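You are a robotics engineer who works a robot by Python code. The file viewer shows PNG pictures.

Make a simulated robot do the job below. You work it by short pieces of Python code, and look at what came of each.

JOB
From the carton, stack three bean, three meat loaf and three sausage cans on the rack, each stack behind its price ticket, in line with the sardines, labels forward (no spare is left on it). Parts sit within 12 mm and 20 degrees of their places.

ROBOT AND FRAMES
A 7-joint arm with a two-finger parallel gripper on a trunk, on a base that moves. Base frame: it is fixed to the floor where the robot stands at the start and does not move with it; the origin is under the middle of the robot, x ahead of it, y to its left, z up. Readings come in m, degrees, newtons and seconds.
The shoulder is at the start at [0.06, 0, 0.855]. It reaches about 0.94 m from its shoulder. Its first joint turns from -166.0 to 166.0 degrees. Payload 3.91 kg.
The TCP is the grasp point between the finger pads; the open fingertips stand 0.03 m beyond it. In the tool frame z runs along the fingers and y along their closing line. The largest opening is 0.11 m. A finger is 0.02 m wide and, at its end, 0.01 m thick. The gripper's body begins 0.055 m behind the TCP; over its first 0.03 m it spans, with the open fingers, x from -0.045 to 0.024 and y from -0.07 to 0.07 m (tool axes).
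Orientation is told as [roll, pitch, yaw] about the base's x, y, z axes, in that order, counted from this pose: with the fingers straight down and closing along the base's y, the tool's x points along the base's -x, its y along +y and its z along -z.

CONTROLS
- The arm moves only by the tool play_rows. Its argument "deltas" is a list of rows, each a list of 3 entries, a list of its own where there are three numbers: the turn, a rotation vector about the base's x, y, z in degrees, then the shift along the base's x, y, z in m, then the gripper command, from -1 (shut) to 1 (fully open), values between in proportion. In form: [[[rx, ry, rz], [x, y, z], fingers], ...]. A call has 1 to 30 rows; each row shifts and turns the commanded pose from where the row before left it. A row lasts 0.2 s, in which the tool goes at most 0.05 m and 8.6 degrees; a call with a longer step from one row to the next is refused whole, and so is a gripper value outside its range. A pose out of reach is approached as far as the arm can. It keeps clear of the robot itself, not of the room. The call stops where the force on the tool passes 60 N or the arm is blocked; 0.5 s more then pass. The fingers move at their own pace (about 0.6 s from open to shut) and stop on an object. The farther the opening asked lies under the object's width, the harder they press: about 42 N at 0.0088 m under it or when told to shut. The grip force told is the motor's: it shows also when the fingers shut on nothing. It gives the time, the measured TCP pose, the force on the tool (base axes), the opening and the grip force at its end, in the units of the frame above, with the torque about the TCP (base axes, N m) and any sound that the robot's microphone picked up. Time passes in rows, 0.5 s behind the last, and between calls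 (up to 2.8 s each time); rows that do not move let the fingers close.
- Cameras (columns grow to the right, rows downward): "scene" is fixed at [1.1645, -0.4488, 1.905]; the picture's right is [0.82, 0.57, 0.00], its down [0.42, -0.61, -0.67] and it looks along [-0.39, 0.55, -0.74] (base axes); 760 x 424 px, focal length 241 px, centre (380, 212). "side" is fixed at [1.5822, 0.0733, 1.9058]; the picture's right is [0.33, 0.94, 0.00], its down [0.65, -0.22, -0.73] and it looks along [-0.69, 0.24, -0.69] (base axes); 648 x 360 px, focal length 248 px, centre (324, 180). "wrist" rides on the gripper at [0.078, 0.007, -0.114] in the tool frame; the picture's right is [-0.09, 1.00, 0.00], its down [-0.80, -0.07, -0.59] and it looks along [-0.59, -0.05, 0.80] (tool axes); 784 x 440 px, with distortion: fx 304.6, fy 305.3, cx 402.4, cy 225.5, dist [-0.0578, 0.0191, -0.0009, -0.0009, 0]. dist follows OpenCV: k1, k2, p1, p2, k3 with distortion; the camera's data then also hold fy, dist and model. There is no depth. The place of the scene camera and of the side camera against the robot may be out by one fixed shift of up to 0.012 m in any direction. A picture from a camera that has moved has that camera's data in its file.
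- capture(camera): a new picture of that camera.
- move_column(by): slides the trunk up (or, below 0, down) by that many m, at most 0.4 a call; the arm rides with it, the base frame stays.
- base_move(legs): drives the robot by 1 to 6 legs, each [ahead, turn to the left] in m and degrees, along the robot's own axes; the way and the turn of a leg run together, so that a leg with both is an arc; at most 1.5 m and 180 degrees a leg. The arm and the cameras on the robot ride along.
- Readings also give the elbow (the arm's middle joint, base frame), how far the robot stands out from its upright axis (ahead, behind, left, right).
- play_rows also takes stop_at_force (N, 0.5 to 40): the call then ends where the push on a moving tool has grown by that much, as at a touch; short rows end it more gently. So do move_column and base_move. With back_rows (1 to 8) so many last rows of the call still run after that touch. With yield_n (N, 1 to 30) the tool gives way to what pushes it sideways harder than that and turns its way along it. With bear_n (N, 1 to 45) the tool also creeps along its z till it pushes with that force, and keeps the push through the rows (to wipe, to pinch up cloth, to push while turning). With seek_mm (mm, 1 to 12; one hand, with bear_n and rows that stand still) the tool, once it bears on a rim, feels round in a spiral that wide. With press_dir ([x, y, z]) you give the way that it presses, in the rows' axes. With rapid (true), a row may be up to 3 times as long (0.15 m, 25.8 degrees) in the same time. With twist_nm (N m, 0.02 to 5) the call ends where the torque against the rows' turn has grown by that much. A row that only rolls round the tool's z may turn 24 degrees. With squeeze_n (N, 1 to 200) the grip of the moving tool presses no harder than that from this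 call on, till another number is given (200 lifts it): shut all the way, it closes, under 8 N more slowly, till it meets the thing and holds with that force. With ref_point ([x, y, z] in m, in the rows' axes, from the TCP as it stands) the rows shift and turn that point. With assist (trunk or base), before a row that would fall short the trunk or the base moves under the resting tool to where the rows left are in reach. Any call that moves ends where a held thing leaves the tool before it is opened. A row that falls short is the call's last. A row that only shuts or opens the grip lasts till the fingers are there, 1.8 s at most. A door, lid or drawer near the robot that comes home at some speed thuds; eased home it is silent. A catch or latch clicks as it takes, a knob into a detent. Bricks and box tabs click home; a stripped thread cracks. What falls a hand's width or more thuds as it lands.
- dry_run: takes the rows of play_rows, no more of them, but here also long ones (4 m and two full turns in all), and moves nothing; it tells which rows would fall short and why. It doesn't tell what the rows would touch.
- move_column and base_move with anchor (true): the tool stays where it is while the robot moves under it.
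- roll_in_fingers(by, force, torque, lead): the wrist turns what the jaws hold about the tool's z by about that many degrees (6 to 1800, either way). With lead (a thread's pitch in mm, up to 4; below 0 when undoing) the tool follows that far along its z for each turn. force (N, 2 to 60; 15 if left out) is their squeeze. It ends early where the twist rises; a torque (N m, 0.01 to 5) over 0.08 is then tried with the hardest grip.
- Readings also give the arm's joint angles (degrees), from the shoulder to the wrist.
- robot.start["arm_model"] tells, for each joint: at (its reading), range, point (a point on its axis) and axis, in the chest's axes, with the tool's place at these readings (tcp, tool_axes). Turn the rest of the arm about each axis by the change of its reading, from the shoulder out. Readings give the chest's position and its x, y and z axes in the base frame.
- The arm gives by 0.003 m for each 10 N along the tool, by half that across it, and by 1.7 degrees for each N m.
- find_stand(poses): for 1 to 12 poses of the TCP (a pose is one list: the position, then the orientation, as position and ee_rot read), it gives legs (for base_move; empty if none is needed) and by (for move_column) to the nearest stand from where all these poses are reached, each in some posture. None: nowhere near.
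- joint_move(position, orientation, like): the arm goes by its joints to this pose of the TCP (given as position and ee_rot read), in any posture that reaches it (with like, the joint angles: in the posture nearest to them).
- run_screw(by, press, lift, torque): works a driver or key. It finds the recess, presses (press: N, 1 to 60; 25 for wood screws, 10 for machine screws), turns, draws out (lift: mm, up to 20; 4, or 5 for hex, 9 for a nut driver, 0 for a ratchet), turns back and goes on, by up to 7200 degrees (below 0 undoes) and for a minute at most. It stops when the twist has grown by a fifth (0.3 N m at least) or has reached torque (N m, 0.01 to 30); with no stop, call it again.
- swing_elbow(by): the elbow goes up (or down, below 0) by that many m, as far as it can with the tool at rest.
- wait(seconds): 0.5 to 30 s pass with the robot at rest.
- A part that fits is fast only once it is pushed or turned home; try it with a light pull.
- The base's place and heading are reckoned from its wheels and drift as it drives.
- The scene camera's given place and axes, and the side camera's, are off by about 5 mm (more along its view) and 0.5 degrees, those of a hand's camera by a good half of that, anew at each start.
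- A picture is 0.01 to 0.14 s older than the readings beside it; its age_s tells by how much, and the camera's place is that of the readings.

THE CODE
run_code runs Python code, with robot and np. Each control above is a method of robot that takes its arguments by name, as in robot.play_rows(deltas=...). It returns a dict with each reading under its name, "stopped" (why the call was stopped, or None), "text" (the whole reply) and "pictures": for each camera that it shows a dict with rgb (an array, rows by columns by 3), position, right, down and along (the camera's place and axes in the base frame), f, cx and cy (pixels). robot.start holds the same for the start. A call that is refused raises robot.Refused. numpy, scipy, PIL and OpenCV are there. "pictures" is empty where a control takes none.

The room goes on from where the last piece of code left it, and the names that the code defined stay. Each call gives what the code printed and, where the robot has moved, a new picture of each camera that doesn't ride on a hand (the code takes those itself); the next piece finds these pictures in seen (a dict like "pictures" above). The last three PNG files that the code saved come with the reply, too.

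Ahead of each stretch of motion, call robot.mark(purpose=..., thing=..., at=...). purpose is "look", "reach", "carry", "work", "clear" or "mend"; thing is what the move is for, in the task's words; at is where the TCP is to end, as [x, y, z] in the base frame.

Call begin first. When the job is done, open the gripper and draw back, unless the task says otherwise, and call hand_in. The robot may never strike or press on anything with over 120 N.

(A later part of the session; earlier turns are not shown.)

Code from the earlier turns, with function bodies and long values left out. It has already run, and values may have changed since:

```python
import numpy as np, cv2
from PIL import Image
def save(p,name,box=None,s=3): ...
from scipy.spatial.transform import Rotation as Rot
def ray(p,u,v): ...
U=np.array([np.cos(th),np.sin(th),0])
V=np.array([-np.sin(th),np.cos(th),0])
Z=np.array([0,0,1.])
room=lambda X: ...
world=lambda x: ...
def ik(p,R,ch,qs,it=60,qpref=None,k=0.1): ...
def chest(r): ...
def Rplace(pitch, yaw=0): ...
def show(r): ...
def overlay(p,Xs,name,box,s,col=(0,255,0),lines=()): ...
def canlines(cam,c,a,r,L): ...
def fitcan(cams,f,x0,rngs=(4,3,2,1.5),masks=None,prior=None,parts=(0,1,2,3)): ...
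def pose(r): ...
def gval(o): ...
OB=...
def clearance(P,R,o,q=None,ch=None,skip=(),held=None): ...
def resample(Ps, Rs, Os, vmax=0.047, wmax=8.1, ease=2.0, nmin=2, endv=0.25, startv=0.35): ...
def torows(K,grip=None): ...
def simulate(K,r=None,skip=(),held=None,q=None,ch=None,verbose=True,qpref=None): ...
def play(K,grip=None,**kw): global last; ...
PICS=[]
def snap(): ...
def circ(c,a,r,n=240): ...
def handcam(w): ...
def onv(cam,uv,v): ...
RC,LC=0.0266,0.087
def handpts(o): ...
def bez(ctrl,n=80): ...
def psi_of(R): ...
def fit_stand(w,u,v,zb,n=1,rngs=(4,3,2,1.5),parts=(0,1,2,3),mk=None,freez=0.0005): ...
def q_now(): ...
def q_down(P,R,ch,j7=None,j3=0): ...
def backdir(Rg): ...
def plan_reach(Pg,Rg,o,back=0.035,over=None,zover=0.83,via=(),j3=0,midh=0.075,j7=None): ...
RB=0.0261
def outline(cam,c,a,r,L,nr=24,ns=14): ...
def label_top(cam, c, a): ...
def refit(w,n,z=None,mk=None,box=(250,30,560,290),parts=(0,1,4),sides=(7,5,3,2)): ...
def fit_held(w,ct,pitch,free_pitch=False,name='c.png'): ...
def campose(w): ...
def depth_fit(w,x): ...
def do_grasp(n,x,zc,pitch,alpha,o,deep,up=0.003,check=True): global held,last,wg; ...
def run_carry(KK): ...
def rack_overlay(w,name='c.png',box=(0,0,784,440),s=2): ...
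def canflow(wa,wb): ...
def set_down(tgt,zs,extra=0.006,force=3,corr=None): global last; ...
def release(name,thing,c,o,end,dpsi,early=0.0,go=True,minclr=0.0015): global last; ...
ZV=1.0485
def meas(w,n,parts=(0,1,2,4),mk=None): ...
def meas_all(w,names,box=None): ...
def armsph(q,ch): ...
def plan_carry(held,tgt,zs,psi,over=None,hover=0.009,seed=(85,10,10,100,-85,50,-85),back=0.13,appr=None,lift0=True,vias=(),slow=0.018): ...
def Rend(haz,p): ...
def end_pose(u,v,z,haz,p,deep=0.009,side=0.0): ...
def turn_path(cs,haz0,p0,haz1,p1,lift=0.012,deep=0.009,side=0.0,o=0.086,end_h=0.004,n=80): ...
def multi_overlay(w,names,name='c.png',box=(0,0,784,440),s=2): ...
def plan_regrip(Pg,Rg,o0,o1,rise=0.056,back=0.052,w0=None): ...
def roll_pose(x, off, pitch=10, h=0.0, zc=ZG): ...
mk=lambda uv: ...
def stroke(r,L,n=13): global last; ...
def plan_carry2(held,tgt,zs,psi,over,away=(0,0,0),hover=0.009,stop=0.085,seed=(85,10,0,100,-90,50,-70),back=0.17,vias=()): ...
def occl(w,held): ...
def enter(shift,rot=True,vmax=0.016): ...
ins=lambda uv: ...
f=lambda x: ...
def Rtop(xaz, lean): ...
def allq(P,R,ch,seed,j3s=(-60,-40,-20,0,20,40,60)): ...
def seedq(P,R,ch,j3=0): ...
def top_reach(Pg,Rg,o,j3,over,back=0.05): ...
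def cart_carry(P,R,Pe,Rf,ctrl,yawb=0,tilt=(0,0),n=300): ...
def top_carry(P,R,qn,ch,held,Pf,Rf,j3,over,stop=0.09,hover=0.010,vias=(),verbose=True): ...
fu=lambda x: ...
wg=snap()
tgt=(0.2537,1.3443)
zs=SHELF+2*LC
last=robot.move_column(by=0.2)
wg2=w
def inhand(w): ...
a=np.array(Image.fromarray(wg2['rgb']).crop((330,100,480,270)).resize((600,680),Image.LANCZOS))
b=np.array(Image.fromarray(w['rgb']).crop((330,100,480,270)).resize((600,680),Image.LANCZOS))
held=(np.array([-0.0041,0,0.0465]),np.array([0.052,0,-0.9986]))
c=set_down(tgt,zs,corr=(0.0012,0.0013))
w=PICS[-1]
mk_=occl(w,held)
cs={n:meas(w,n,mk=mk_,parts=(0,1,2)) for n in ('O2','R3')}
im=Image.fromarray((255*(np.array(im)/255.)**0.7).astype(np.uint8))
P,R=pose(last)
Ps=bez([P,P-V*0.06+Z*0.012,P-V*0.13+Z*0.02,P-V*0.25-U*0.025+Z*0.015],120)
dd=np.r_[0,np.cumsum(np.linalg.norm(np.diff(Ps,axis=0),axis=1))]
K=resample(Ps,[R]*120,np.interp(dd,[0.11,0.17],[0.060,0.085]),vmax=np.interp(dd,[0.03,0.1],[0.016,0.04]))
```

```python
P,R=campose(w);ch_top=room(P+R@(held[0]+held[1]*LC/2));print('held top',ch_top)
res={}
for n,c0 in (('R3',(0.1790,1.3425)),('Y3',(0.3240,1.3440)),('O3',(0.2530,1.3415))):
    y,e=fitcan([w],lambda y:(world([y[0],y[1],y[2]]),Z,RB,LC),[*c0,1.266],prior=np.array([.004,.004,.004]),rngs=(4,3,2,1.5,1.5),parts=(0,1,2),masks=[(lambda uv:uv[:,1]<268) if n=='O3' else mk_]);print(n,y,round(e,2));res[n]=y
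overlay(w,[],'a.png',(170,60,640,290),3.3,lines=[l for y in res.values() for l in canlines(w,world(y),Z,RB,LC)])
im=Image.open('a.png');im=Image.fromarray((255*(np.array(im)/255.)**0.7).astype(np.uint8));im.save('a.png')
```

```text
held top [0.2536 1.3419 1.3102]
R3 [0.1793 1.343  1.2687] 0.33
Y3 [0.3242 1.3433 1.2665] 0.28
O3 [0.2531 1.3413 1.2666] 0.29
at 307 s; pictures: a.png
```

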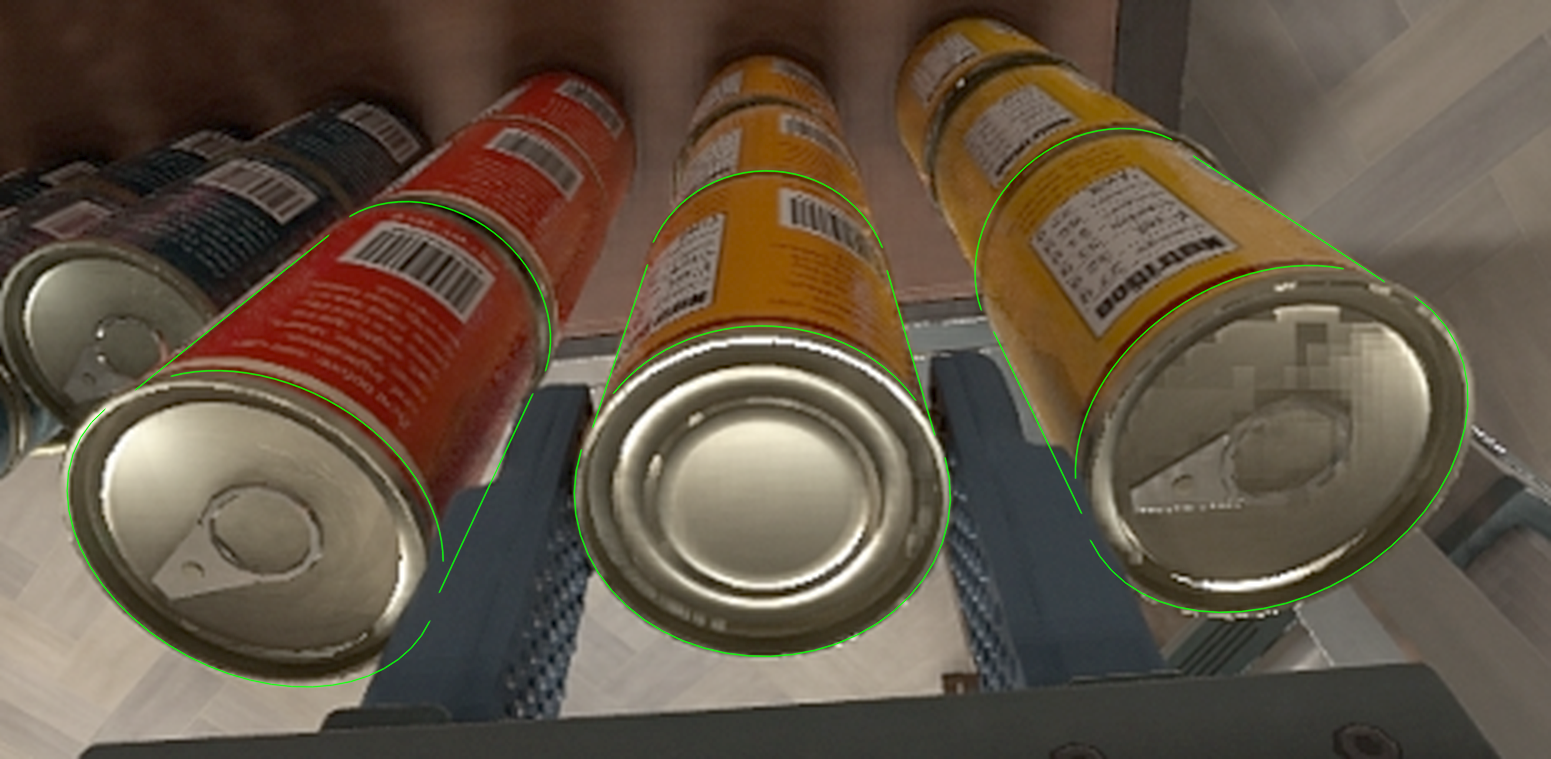

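```python
P,R=pose(last);P=P-Z*0.0006;Re=Rplace(12,0);Pe=world([0.235,1.06,1.30])
Ps=bez([P,P-V*0.07+Z*0.012,P-V*0.16+Z*0.02,Pe],160)
dd=np.r_[0,np.cumsum(np.linalg.norm(np.diff(Ps,axis=0),axis=1))]
a_=np.clip((dd-0.06)/(dd[-1]-0.06),0,1);a_=a_**1.4;rv_=Rot.from_matrix(Re@R.T).as_rotvec()
Rs=[Rot.from_rotvec(rv_*x_).as_matrix()@R for x_ in a_]
OB['O3']=('c',room(P+R@held[0]),Z,RC,LC)
K=resample(Ps,Rs,np.interp(dd,[0.12,0.2],[0.060,0.10]),vmax=np.interp(dd,[0.03,0.1],[0.016,0.04]));Q=simulate(K)
print([room(k[0]).round(3).tolist()+[round(float(k[2]),3)] for k in K])
dr_=robot.dry_run(deltas=torows(K))['text'];print(dr_[:200])
q_=q_now();W=9
for k in K:
    q_,e=ik(k[0],k[1],chest(last),q_,it=30);W=min(W,min(v for kk,v in clearance(k[0],k[1],k[2],q_,chest(last)).items() if kk[1]!='fing'))
assert 'every row is in reach' in dr_ and W>0.02 and min(min(clearance(*k).values()) for k in K)>0.002
robot.mark(purpose='clear',thing='meat loaf can',at=Pe.tolist())
last=robot.play_rows(deltas=[[[0,0,0],[0,0,-0.0006],-1],[[0,0,0],[0,0,0],gval(0.060)]]);show(last);assert last['opening']>0.058
w=snap();inhand(w)
play(K)
w=snap();save(w,'c.png',None,2)
meas_all(w,['R1','O1','R2','O2','R3','O3','Y1','Y2','Y3'])
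```

```text
rows 16 ik err 0.0 q end [ 57.  -1.  -1. 130. -82.  81. -52.] max step [ 7.  7.  4. 10. 11.  8. 12.] 
   clear [('O3/fing', 3), ('Y3/fing', 4), ('R3/fing', 9), ('post/arm', 26), ('wire/arm', 40), ('upper/arm', 45), ('post/rail', 56), ('O3/rail', 57)]
[[0.255, 1.343, 1.313, 0.06], [0.255, 1.338, 1.313, 0.06], [0.255, 1.328, 1.315, 0.06], [0.255, 1.313, 1.317, 0.06], [0.255, 1.295, 1.319, 0.06], [0.255, 1.271, 1.322, 0.06], [0.254, 1.238, 1.323, 0.06], [0.252, 1.21, 1.323, 0.067], [0.25, 1.186, 1.322, 0.079], [0.249, 1.164, 1.32, 0.09], [0.247, 1.144, 1.317, 0.1], [0.244, 1.125, 1.314, 0.1], [0.242, 1.107, 1.311, 0.1], [0.24, 1.09, 1.307, 0.1], [0.237, 1.074, 1.304, 0.1], [0.236, 1.064, 1.301, 0.1], [0.235, 1.06, 1.3, 0.1]]
every row is in reach
t 307.2 stopped None room pos [0.2559 1.3429 1.3132] rot [-0.1, 3.0, -118.3] F [-0.5, -0.6, 1.1] open 0.0601 0.1
  q [100.5, 31.9, -25.1, 56.7, 11.8, 91.1, -154.8] elbow [0.4109 1.0195 1.4544] base [0.9496, 0.5163, -151.6] chest [0.5953 0.8997 1.153 ]
  > joints allow a turn about the tool's z of: [350.0, -20.0]
pic 80
in hand [-0.0046 -0.0012  0.0467  3.4586] 0.35
t 311.1 stopped None room pos [0.2379 1.0604 1.2993] rot [1.3, 78.0, -116.4] F [0.7, -0.6, 0.0] open 0.1 0.0
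  q [57.0, -1.1, -1.0, 130.0, -81.7, 81.0, -52.2] elbow [0.5313 0.8501 1.5333] base [0.9497, 0.5163, -151.6] chest [0.5956 0.8995 1.153 ]
  > joints allow a turn about the tool's z of: [220.0, -120.0]
  err mm [ 2.9  0.4 -0.7] deg 0.3
pic 81
R1 [0.1778 1.3451] 0.38
O1 [0.2502 1.3442] 0.41
R2 [0.179  1.3439] 0.3
O2 [0.2523 1.3473] 0.32
R3 [0.1772 1.3402] 0.43
O3 [0.2517 1.3383] 0.45
Y1 [0.3213 1.3431] 0.38
Y2 [0.3242 1.3431] 0.3
Y3 [0.3232 1.3467] 0.38
at 311 s; pictures: scene, side, c.png, b.png, a.png
```

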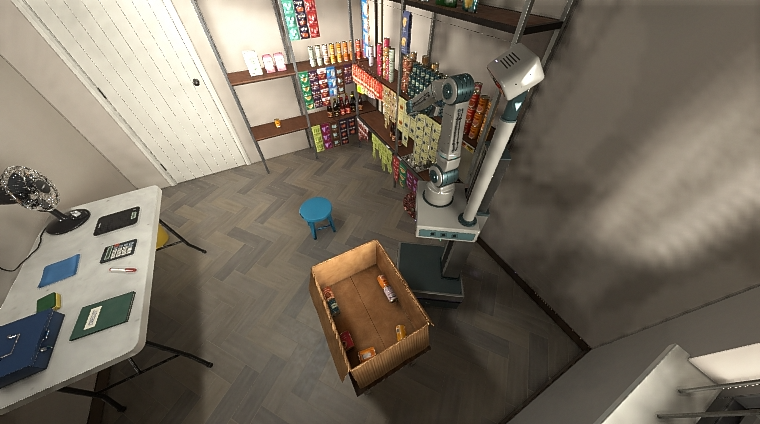

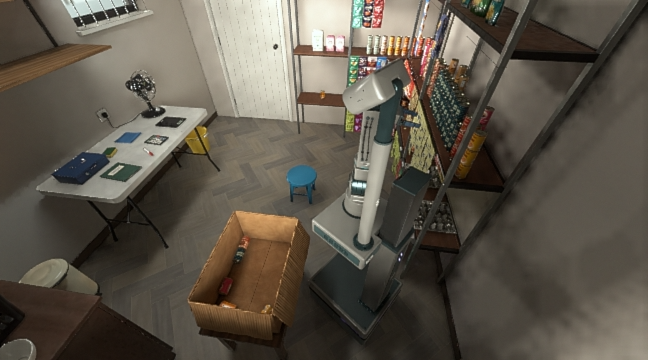

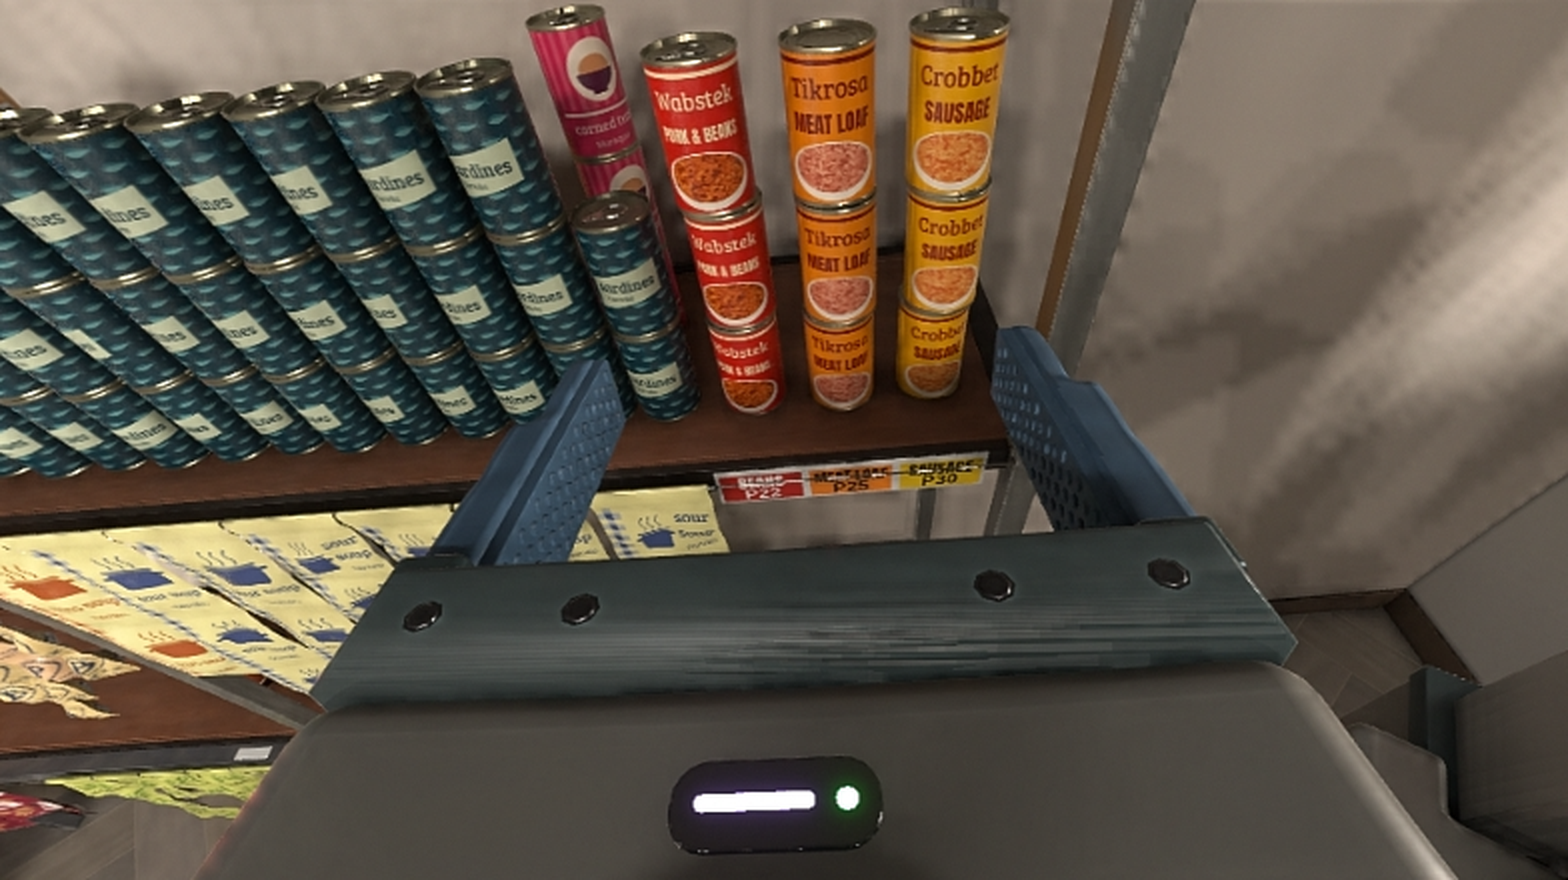

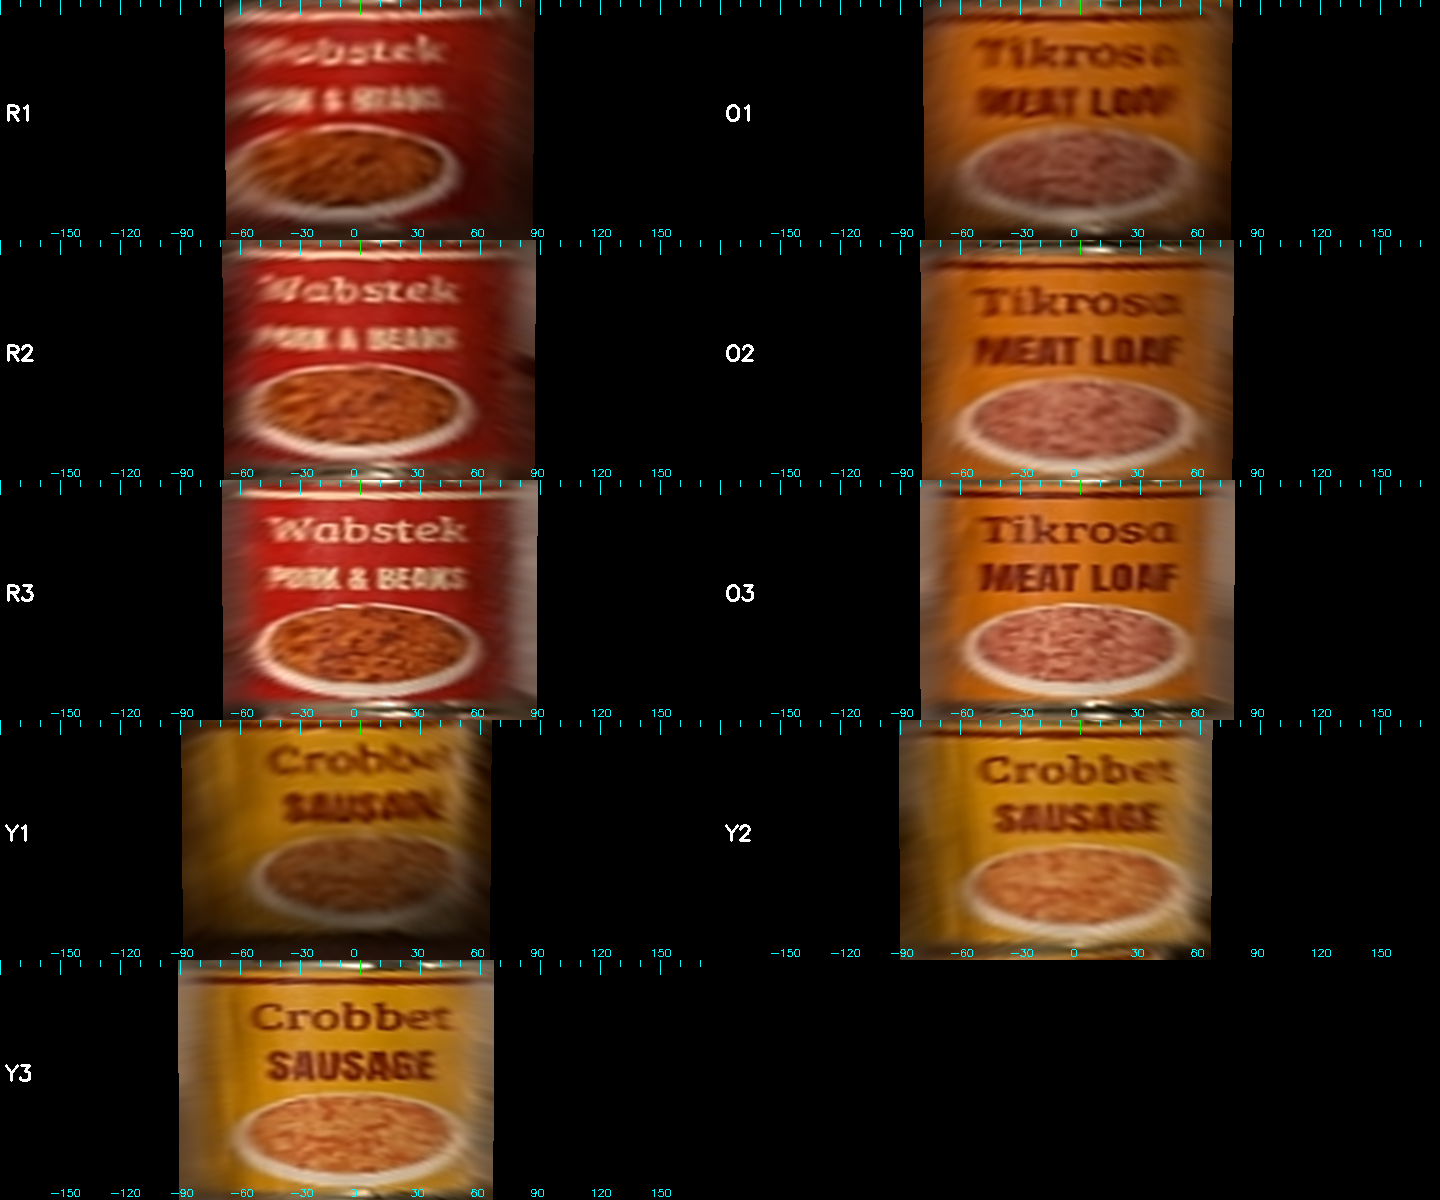

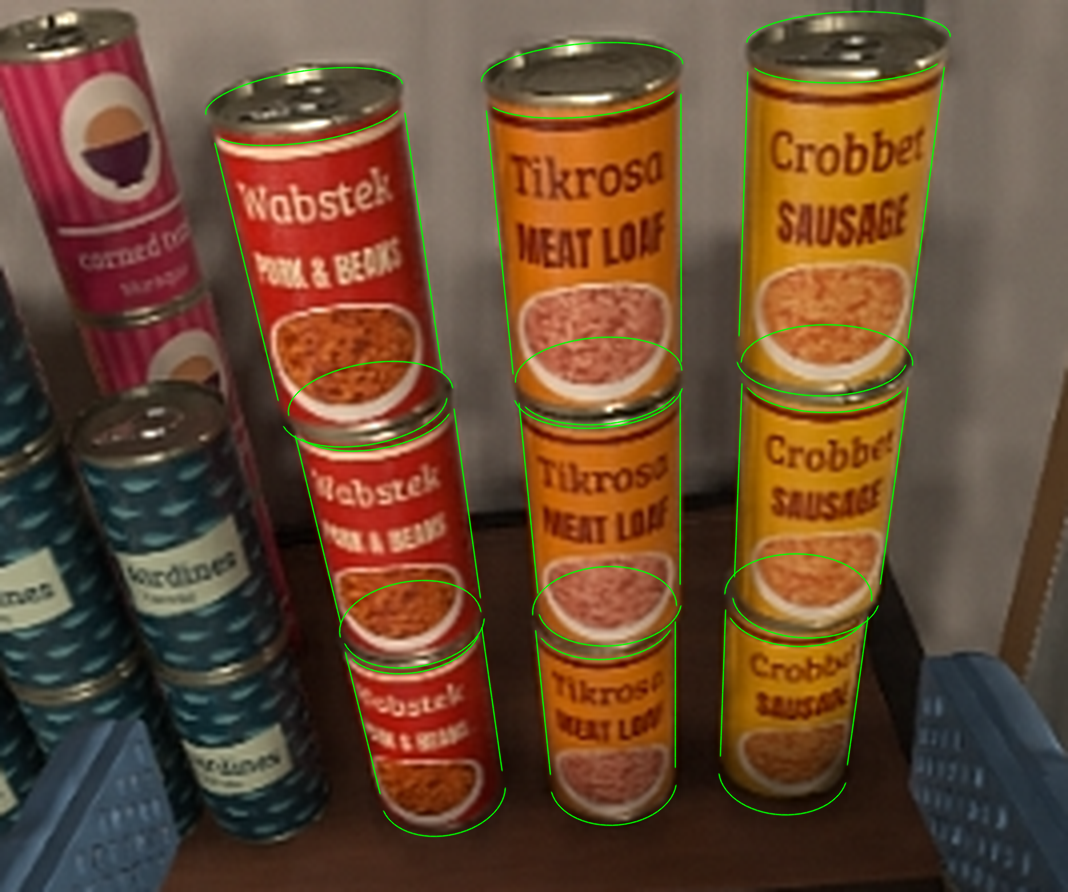

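```python
for nm,px in (('beans',(762/2,486/2)),('meat loaf',(851/2,478/2)),('sausage',(939/2,470/2))):
    print(nm,room(onv(w,px[0],px[1],1.253)).round(4))
for c0,lv in (((0.1070,1.345),1),((0.1070,1.345),0),((0.05,1.345),2),((-0.006,1.345),2)):
    zc=ZV+LC*(lv+0.5)
    x,e=fitcan([w],lambda x:(world([x[0],x[1],zc]),Z,RB,LC),c0,prior=np.array([.005,.005]),rngs=(3,2,1.5,1.5),parts=(0,1,2));print('sardine',lv,x.round(4),round(e,2))
ims=[]
for cam in ('scene','side'):
    a=robot.start['pictures'][cam]['rgb'];b=robot.capture(camera=cam)['pictures'][cam]['rgb']
    Image.fromarray(np.vstack([a,b])).resize((int(a.shape[1]*1.7),int(a.shape[0]*2*1.7)),Image.LANCZOS).save(cam[:2]+'.png')
```

```text
Traceback (most recent call last):
  File "code136", line 2, in <module>
    print(nm,room(onv(w,px[0],px[1],1.253)).round(4))
                  ~~~^^^^^^^^^^^^^^^^^^^^^
TypeError: onv() takes 3 positional arguments but 4 were given
at 311 s; pictures: none, as the robot has not moved
```

```python
for nm,px in (('beans',(762/2,486/2)),('meat loaf',(851/2,478/2)),('sausage',(939/2,470/2))):
    o_,d_=ray(w,*px);o_,d_=room(o_),room(d_);print(nm,(o_+d_*(1.255-o_[1])/d_[1]).round(4))
for c0,lv in (((0.1070,1.345),1),((0.1070,1.345),0),((0.05,1.345),2),((-0.006,1.345),2)):
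    zc=ZV+LC*(lv+0.5)
    x,e=fitcan([w],lambda x:(world([x[0],x[1],zc]),Z,RB,LC),c0,prior=np.array([.005,.005]),rngs=(3,2,1.5,1.5),parts=(0,1,2));print('sardine',lv,x.round(4),round(e,2))
for cam in ('scene','side'):
    a=robot.start['pictures'][cam]['rgb'];b=robot.capture(camera=cam)['pictures'][cam]['rgb']
    Image.fromarray(np.vstack([a,b])).resize((int(a.shape[1]*1.7),int(a.shape[0]*2*1.7)),Image.LANCZOS).save(cam[:2]+'.png')
```

```text
beans [0.1835 1.255  1.0373]
meat loaf [0.2517 1.255  1.0399]
sausage [0.318  1.255  1.0423]
sardine 1 [0.1051 1.3453] 0.3
sardine 0 [0.1044 1.3452] 0.34
sardine 2 [0.0493 1.3432] 0.29
sardine 2 [-0.0065  1.34  ] 0.54
at 311 s; pictures: sc.png, si.png
```

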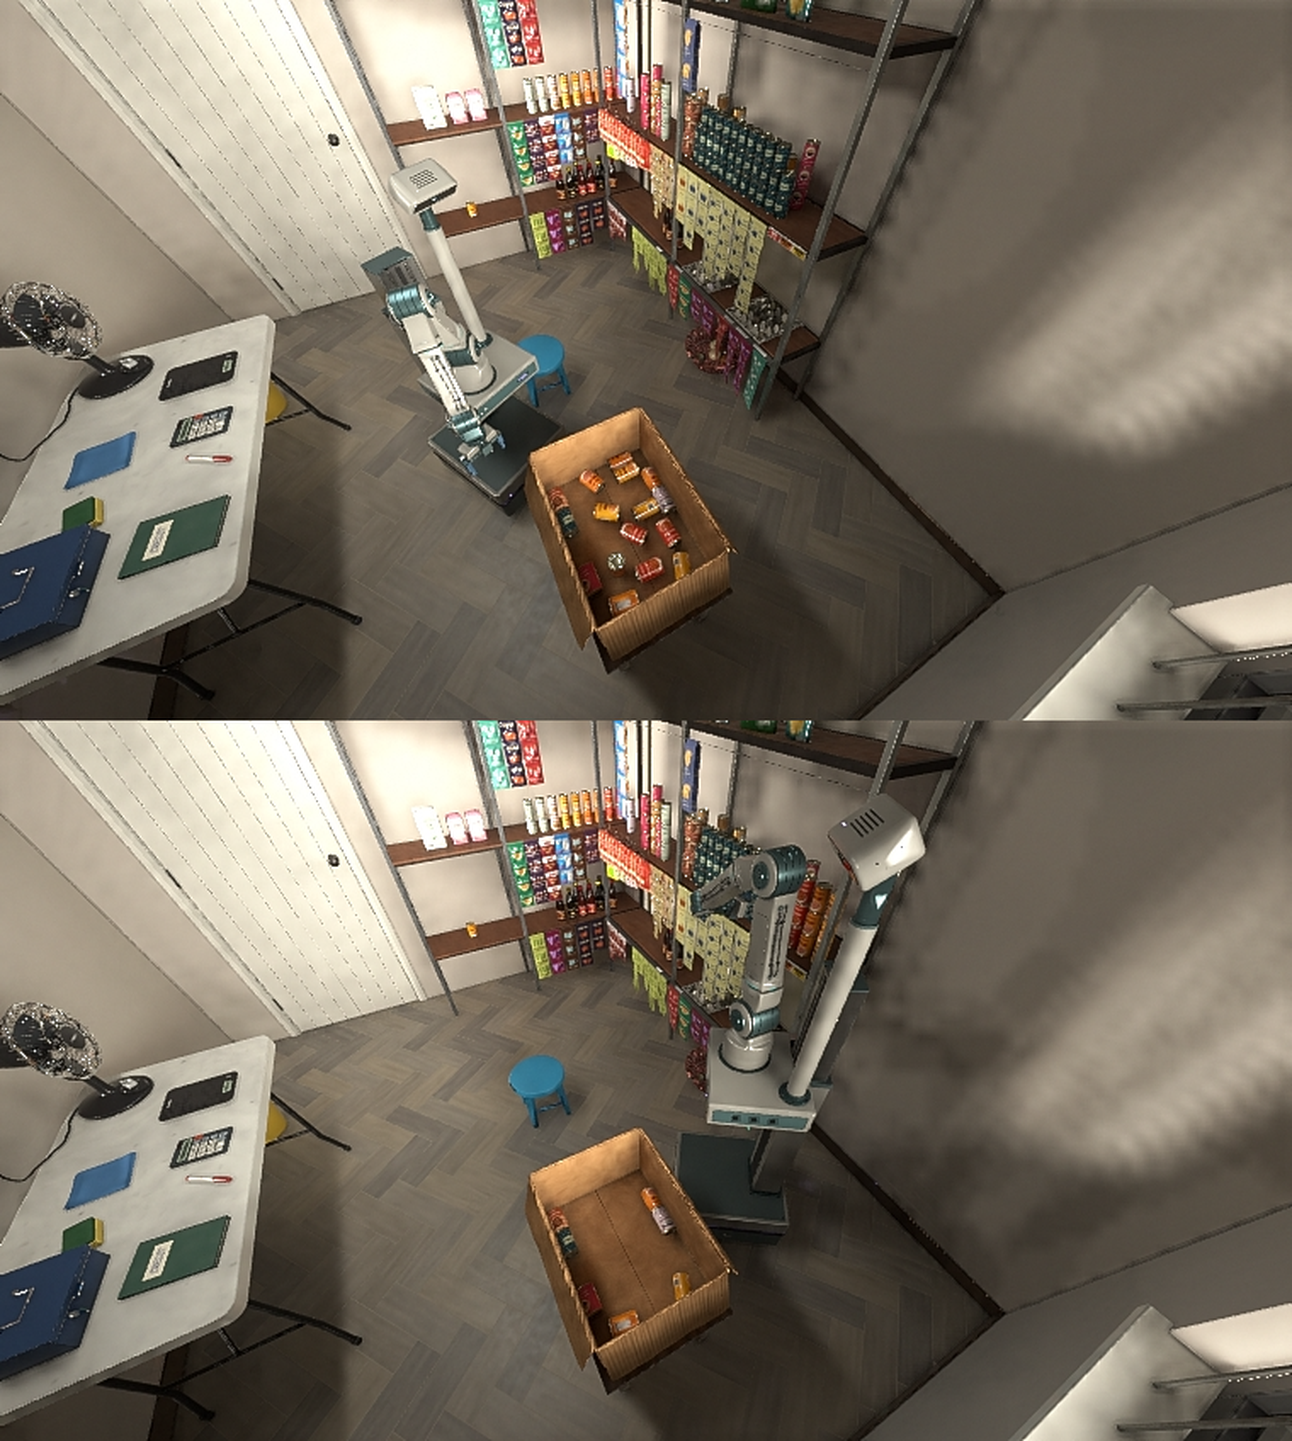

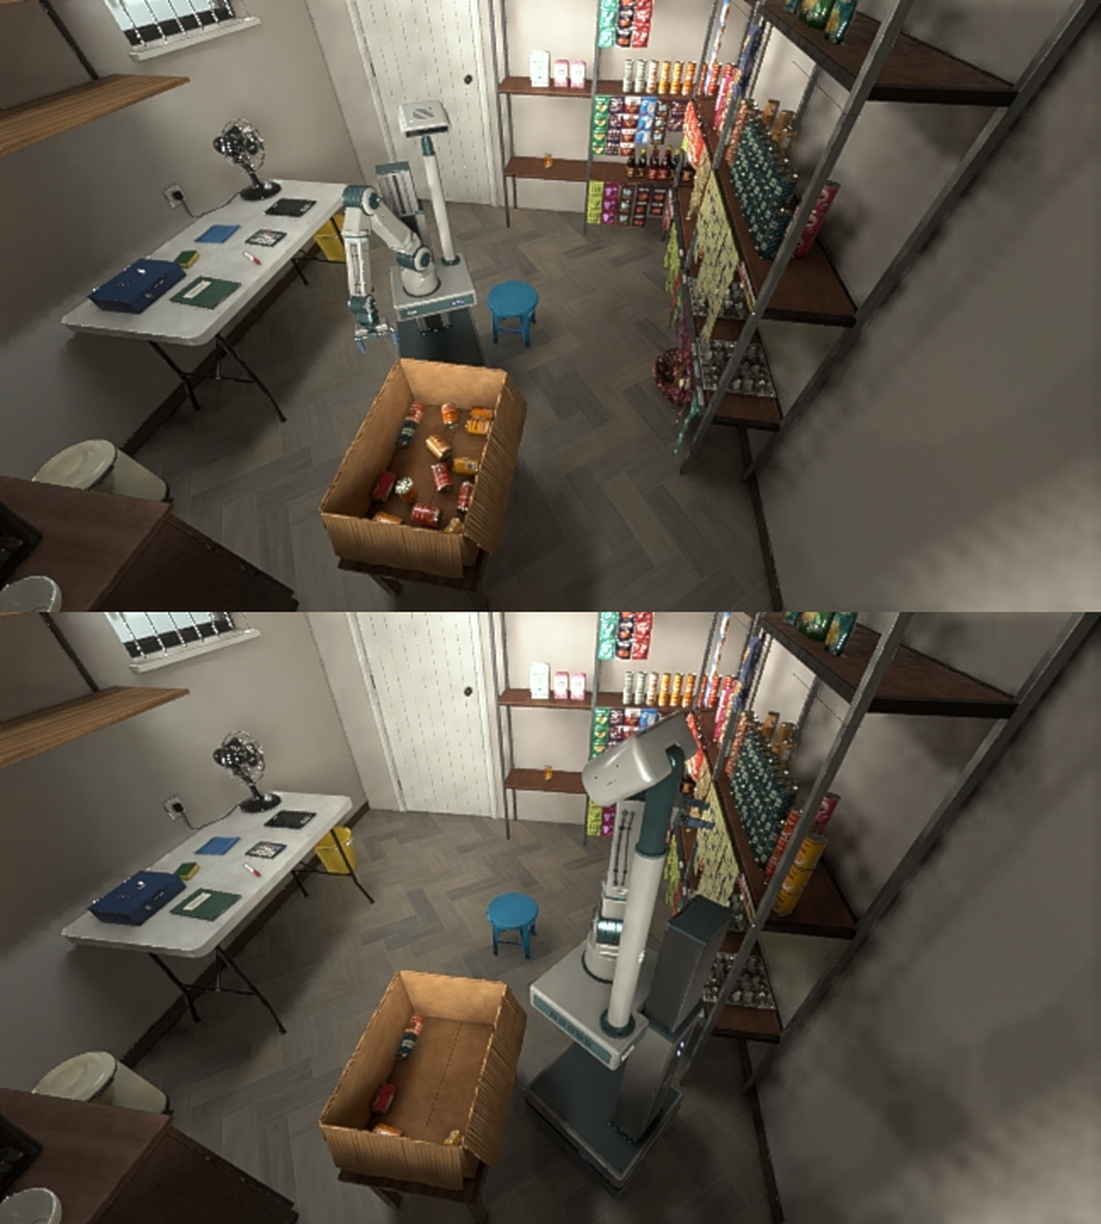

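Request:
hand_in()

```text
Handed in.
```

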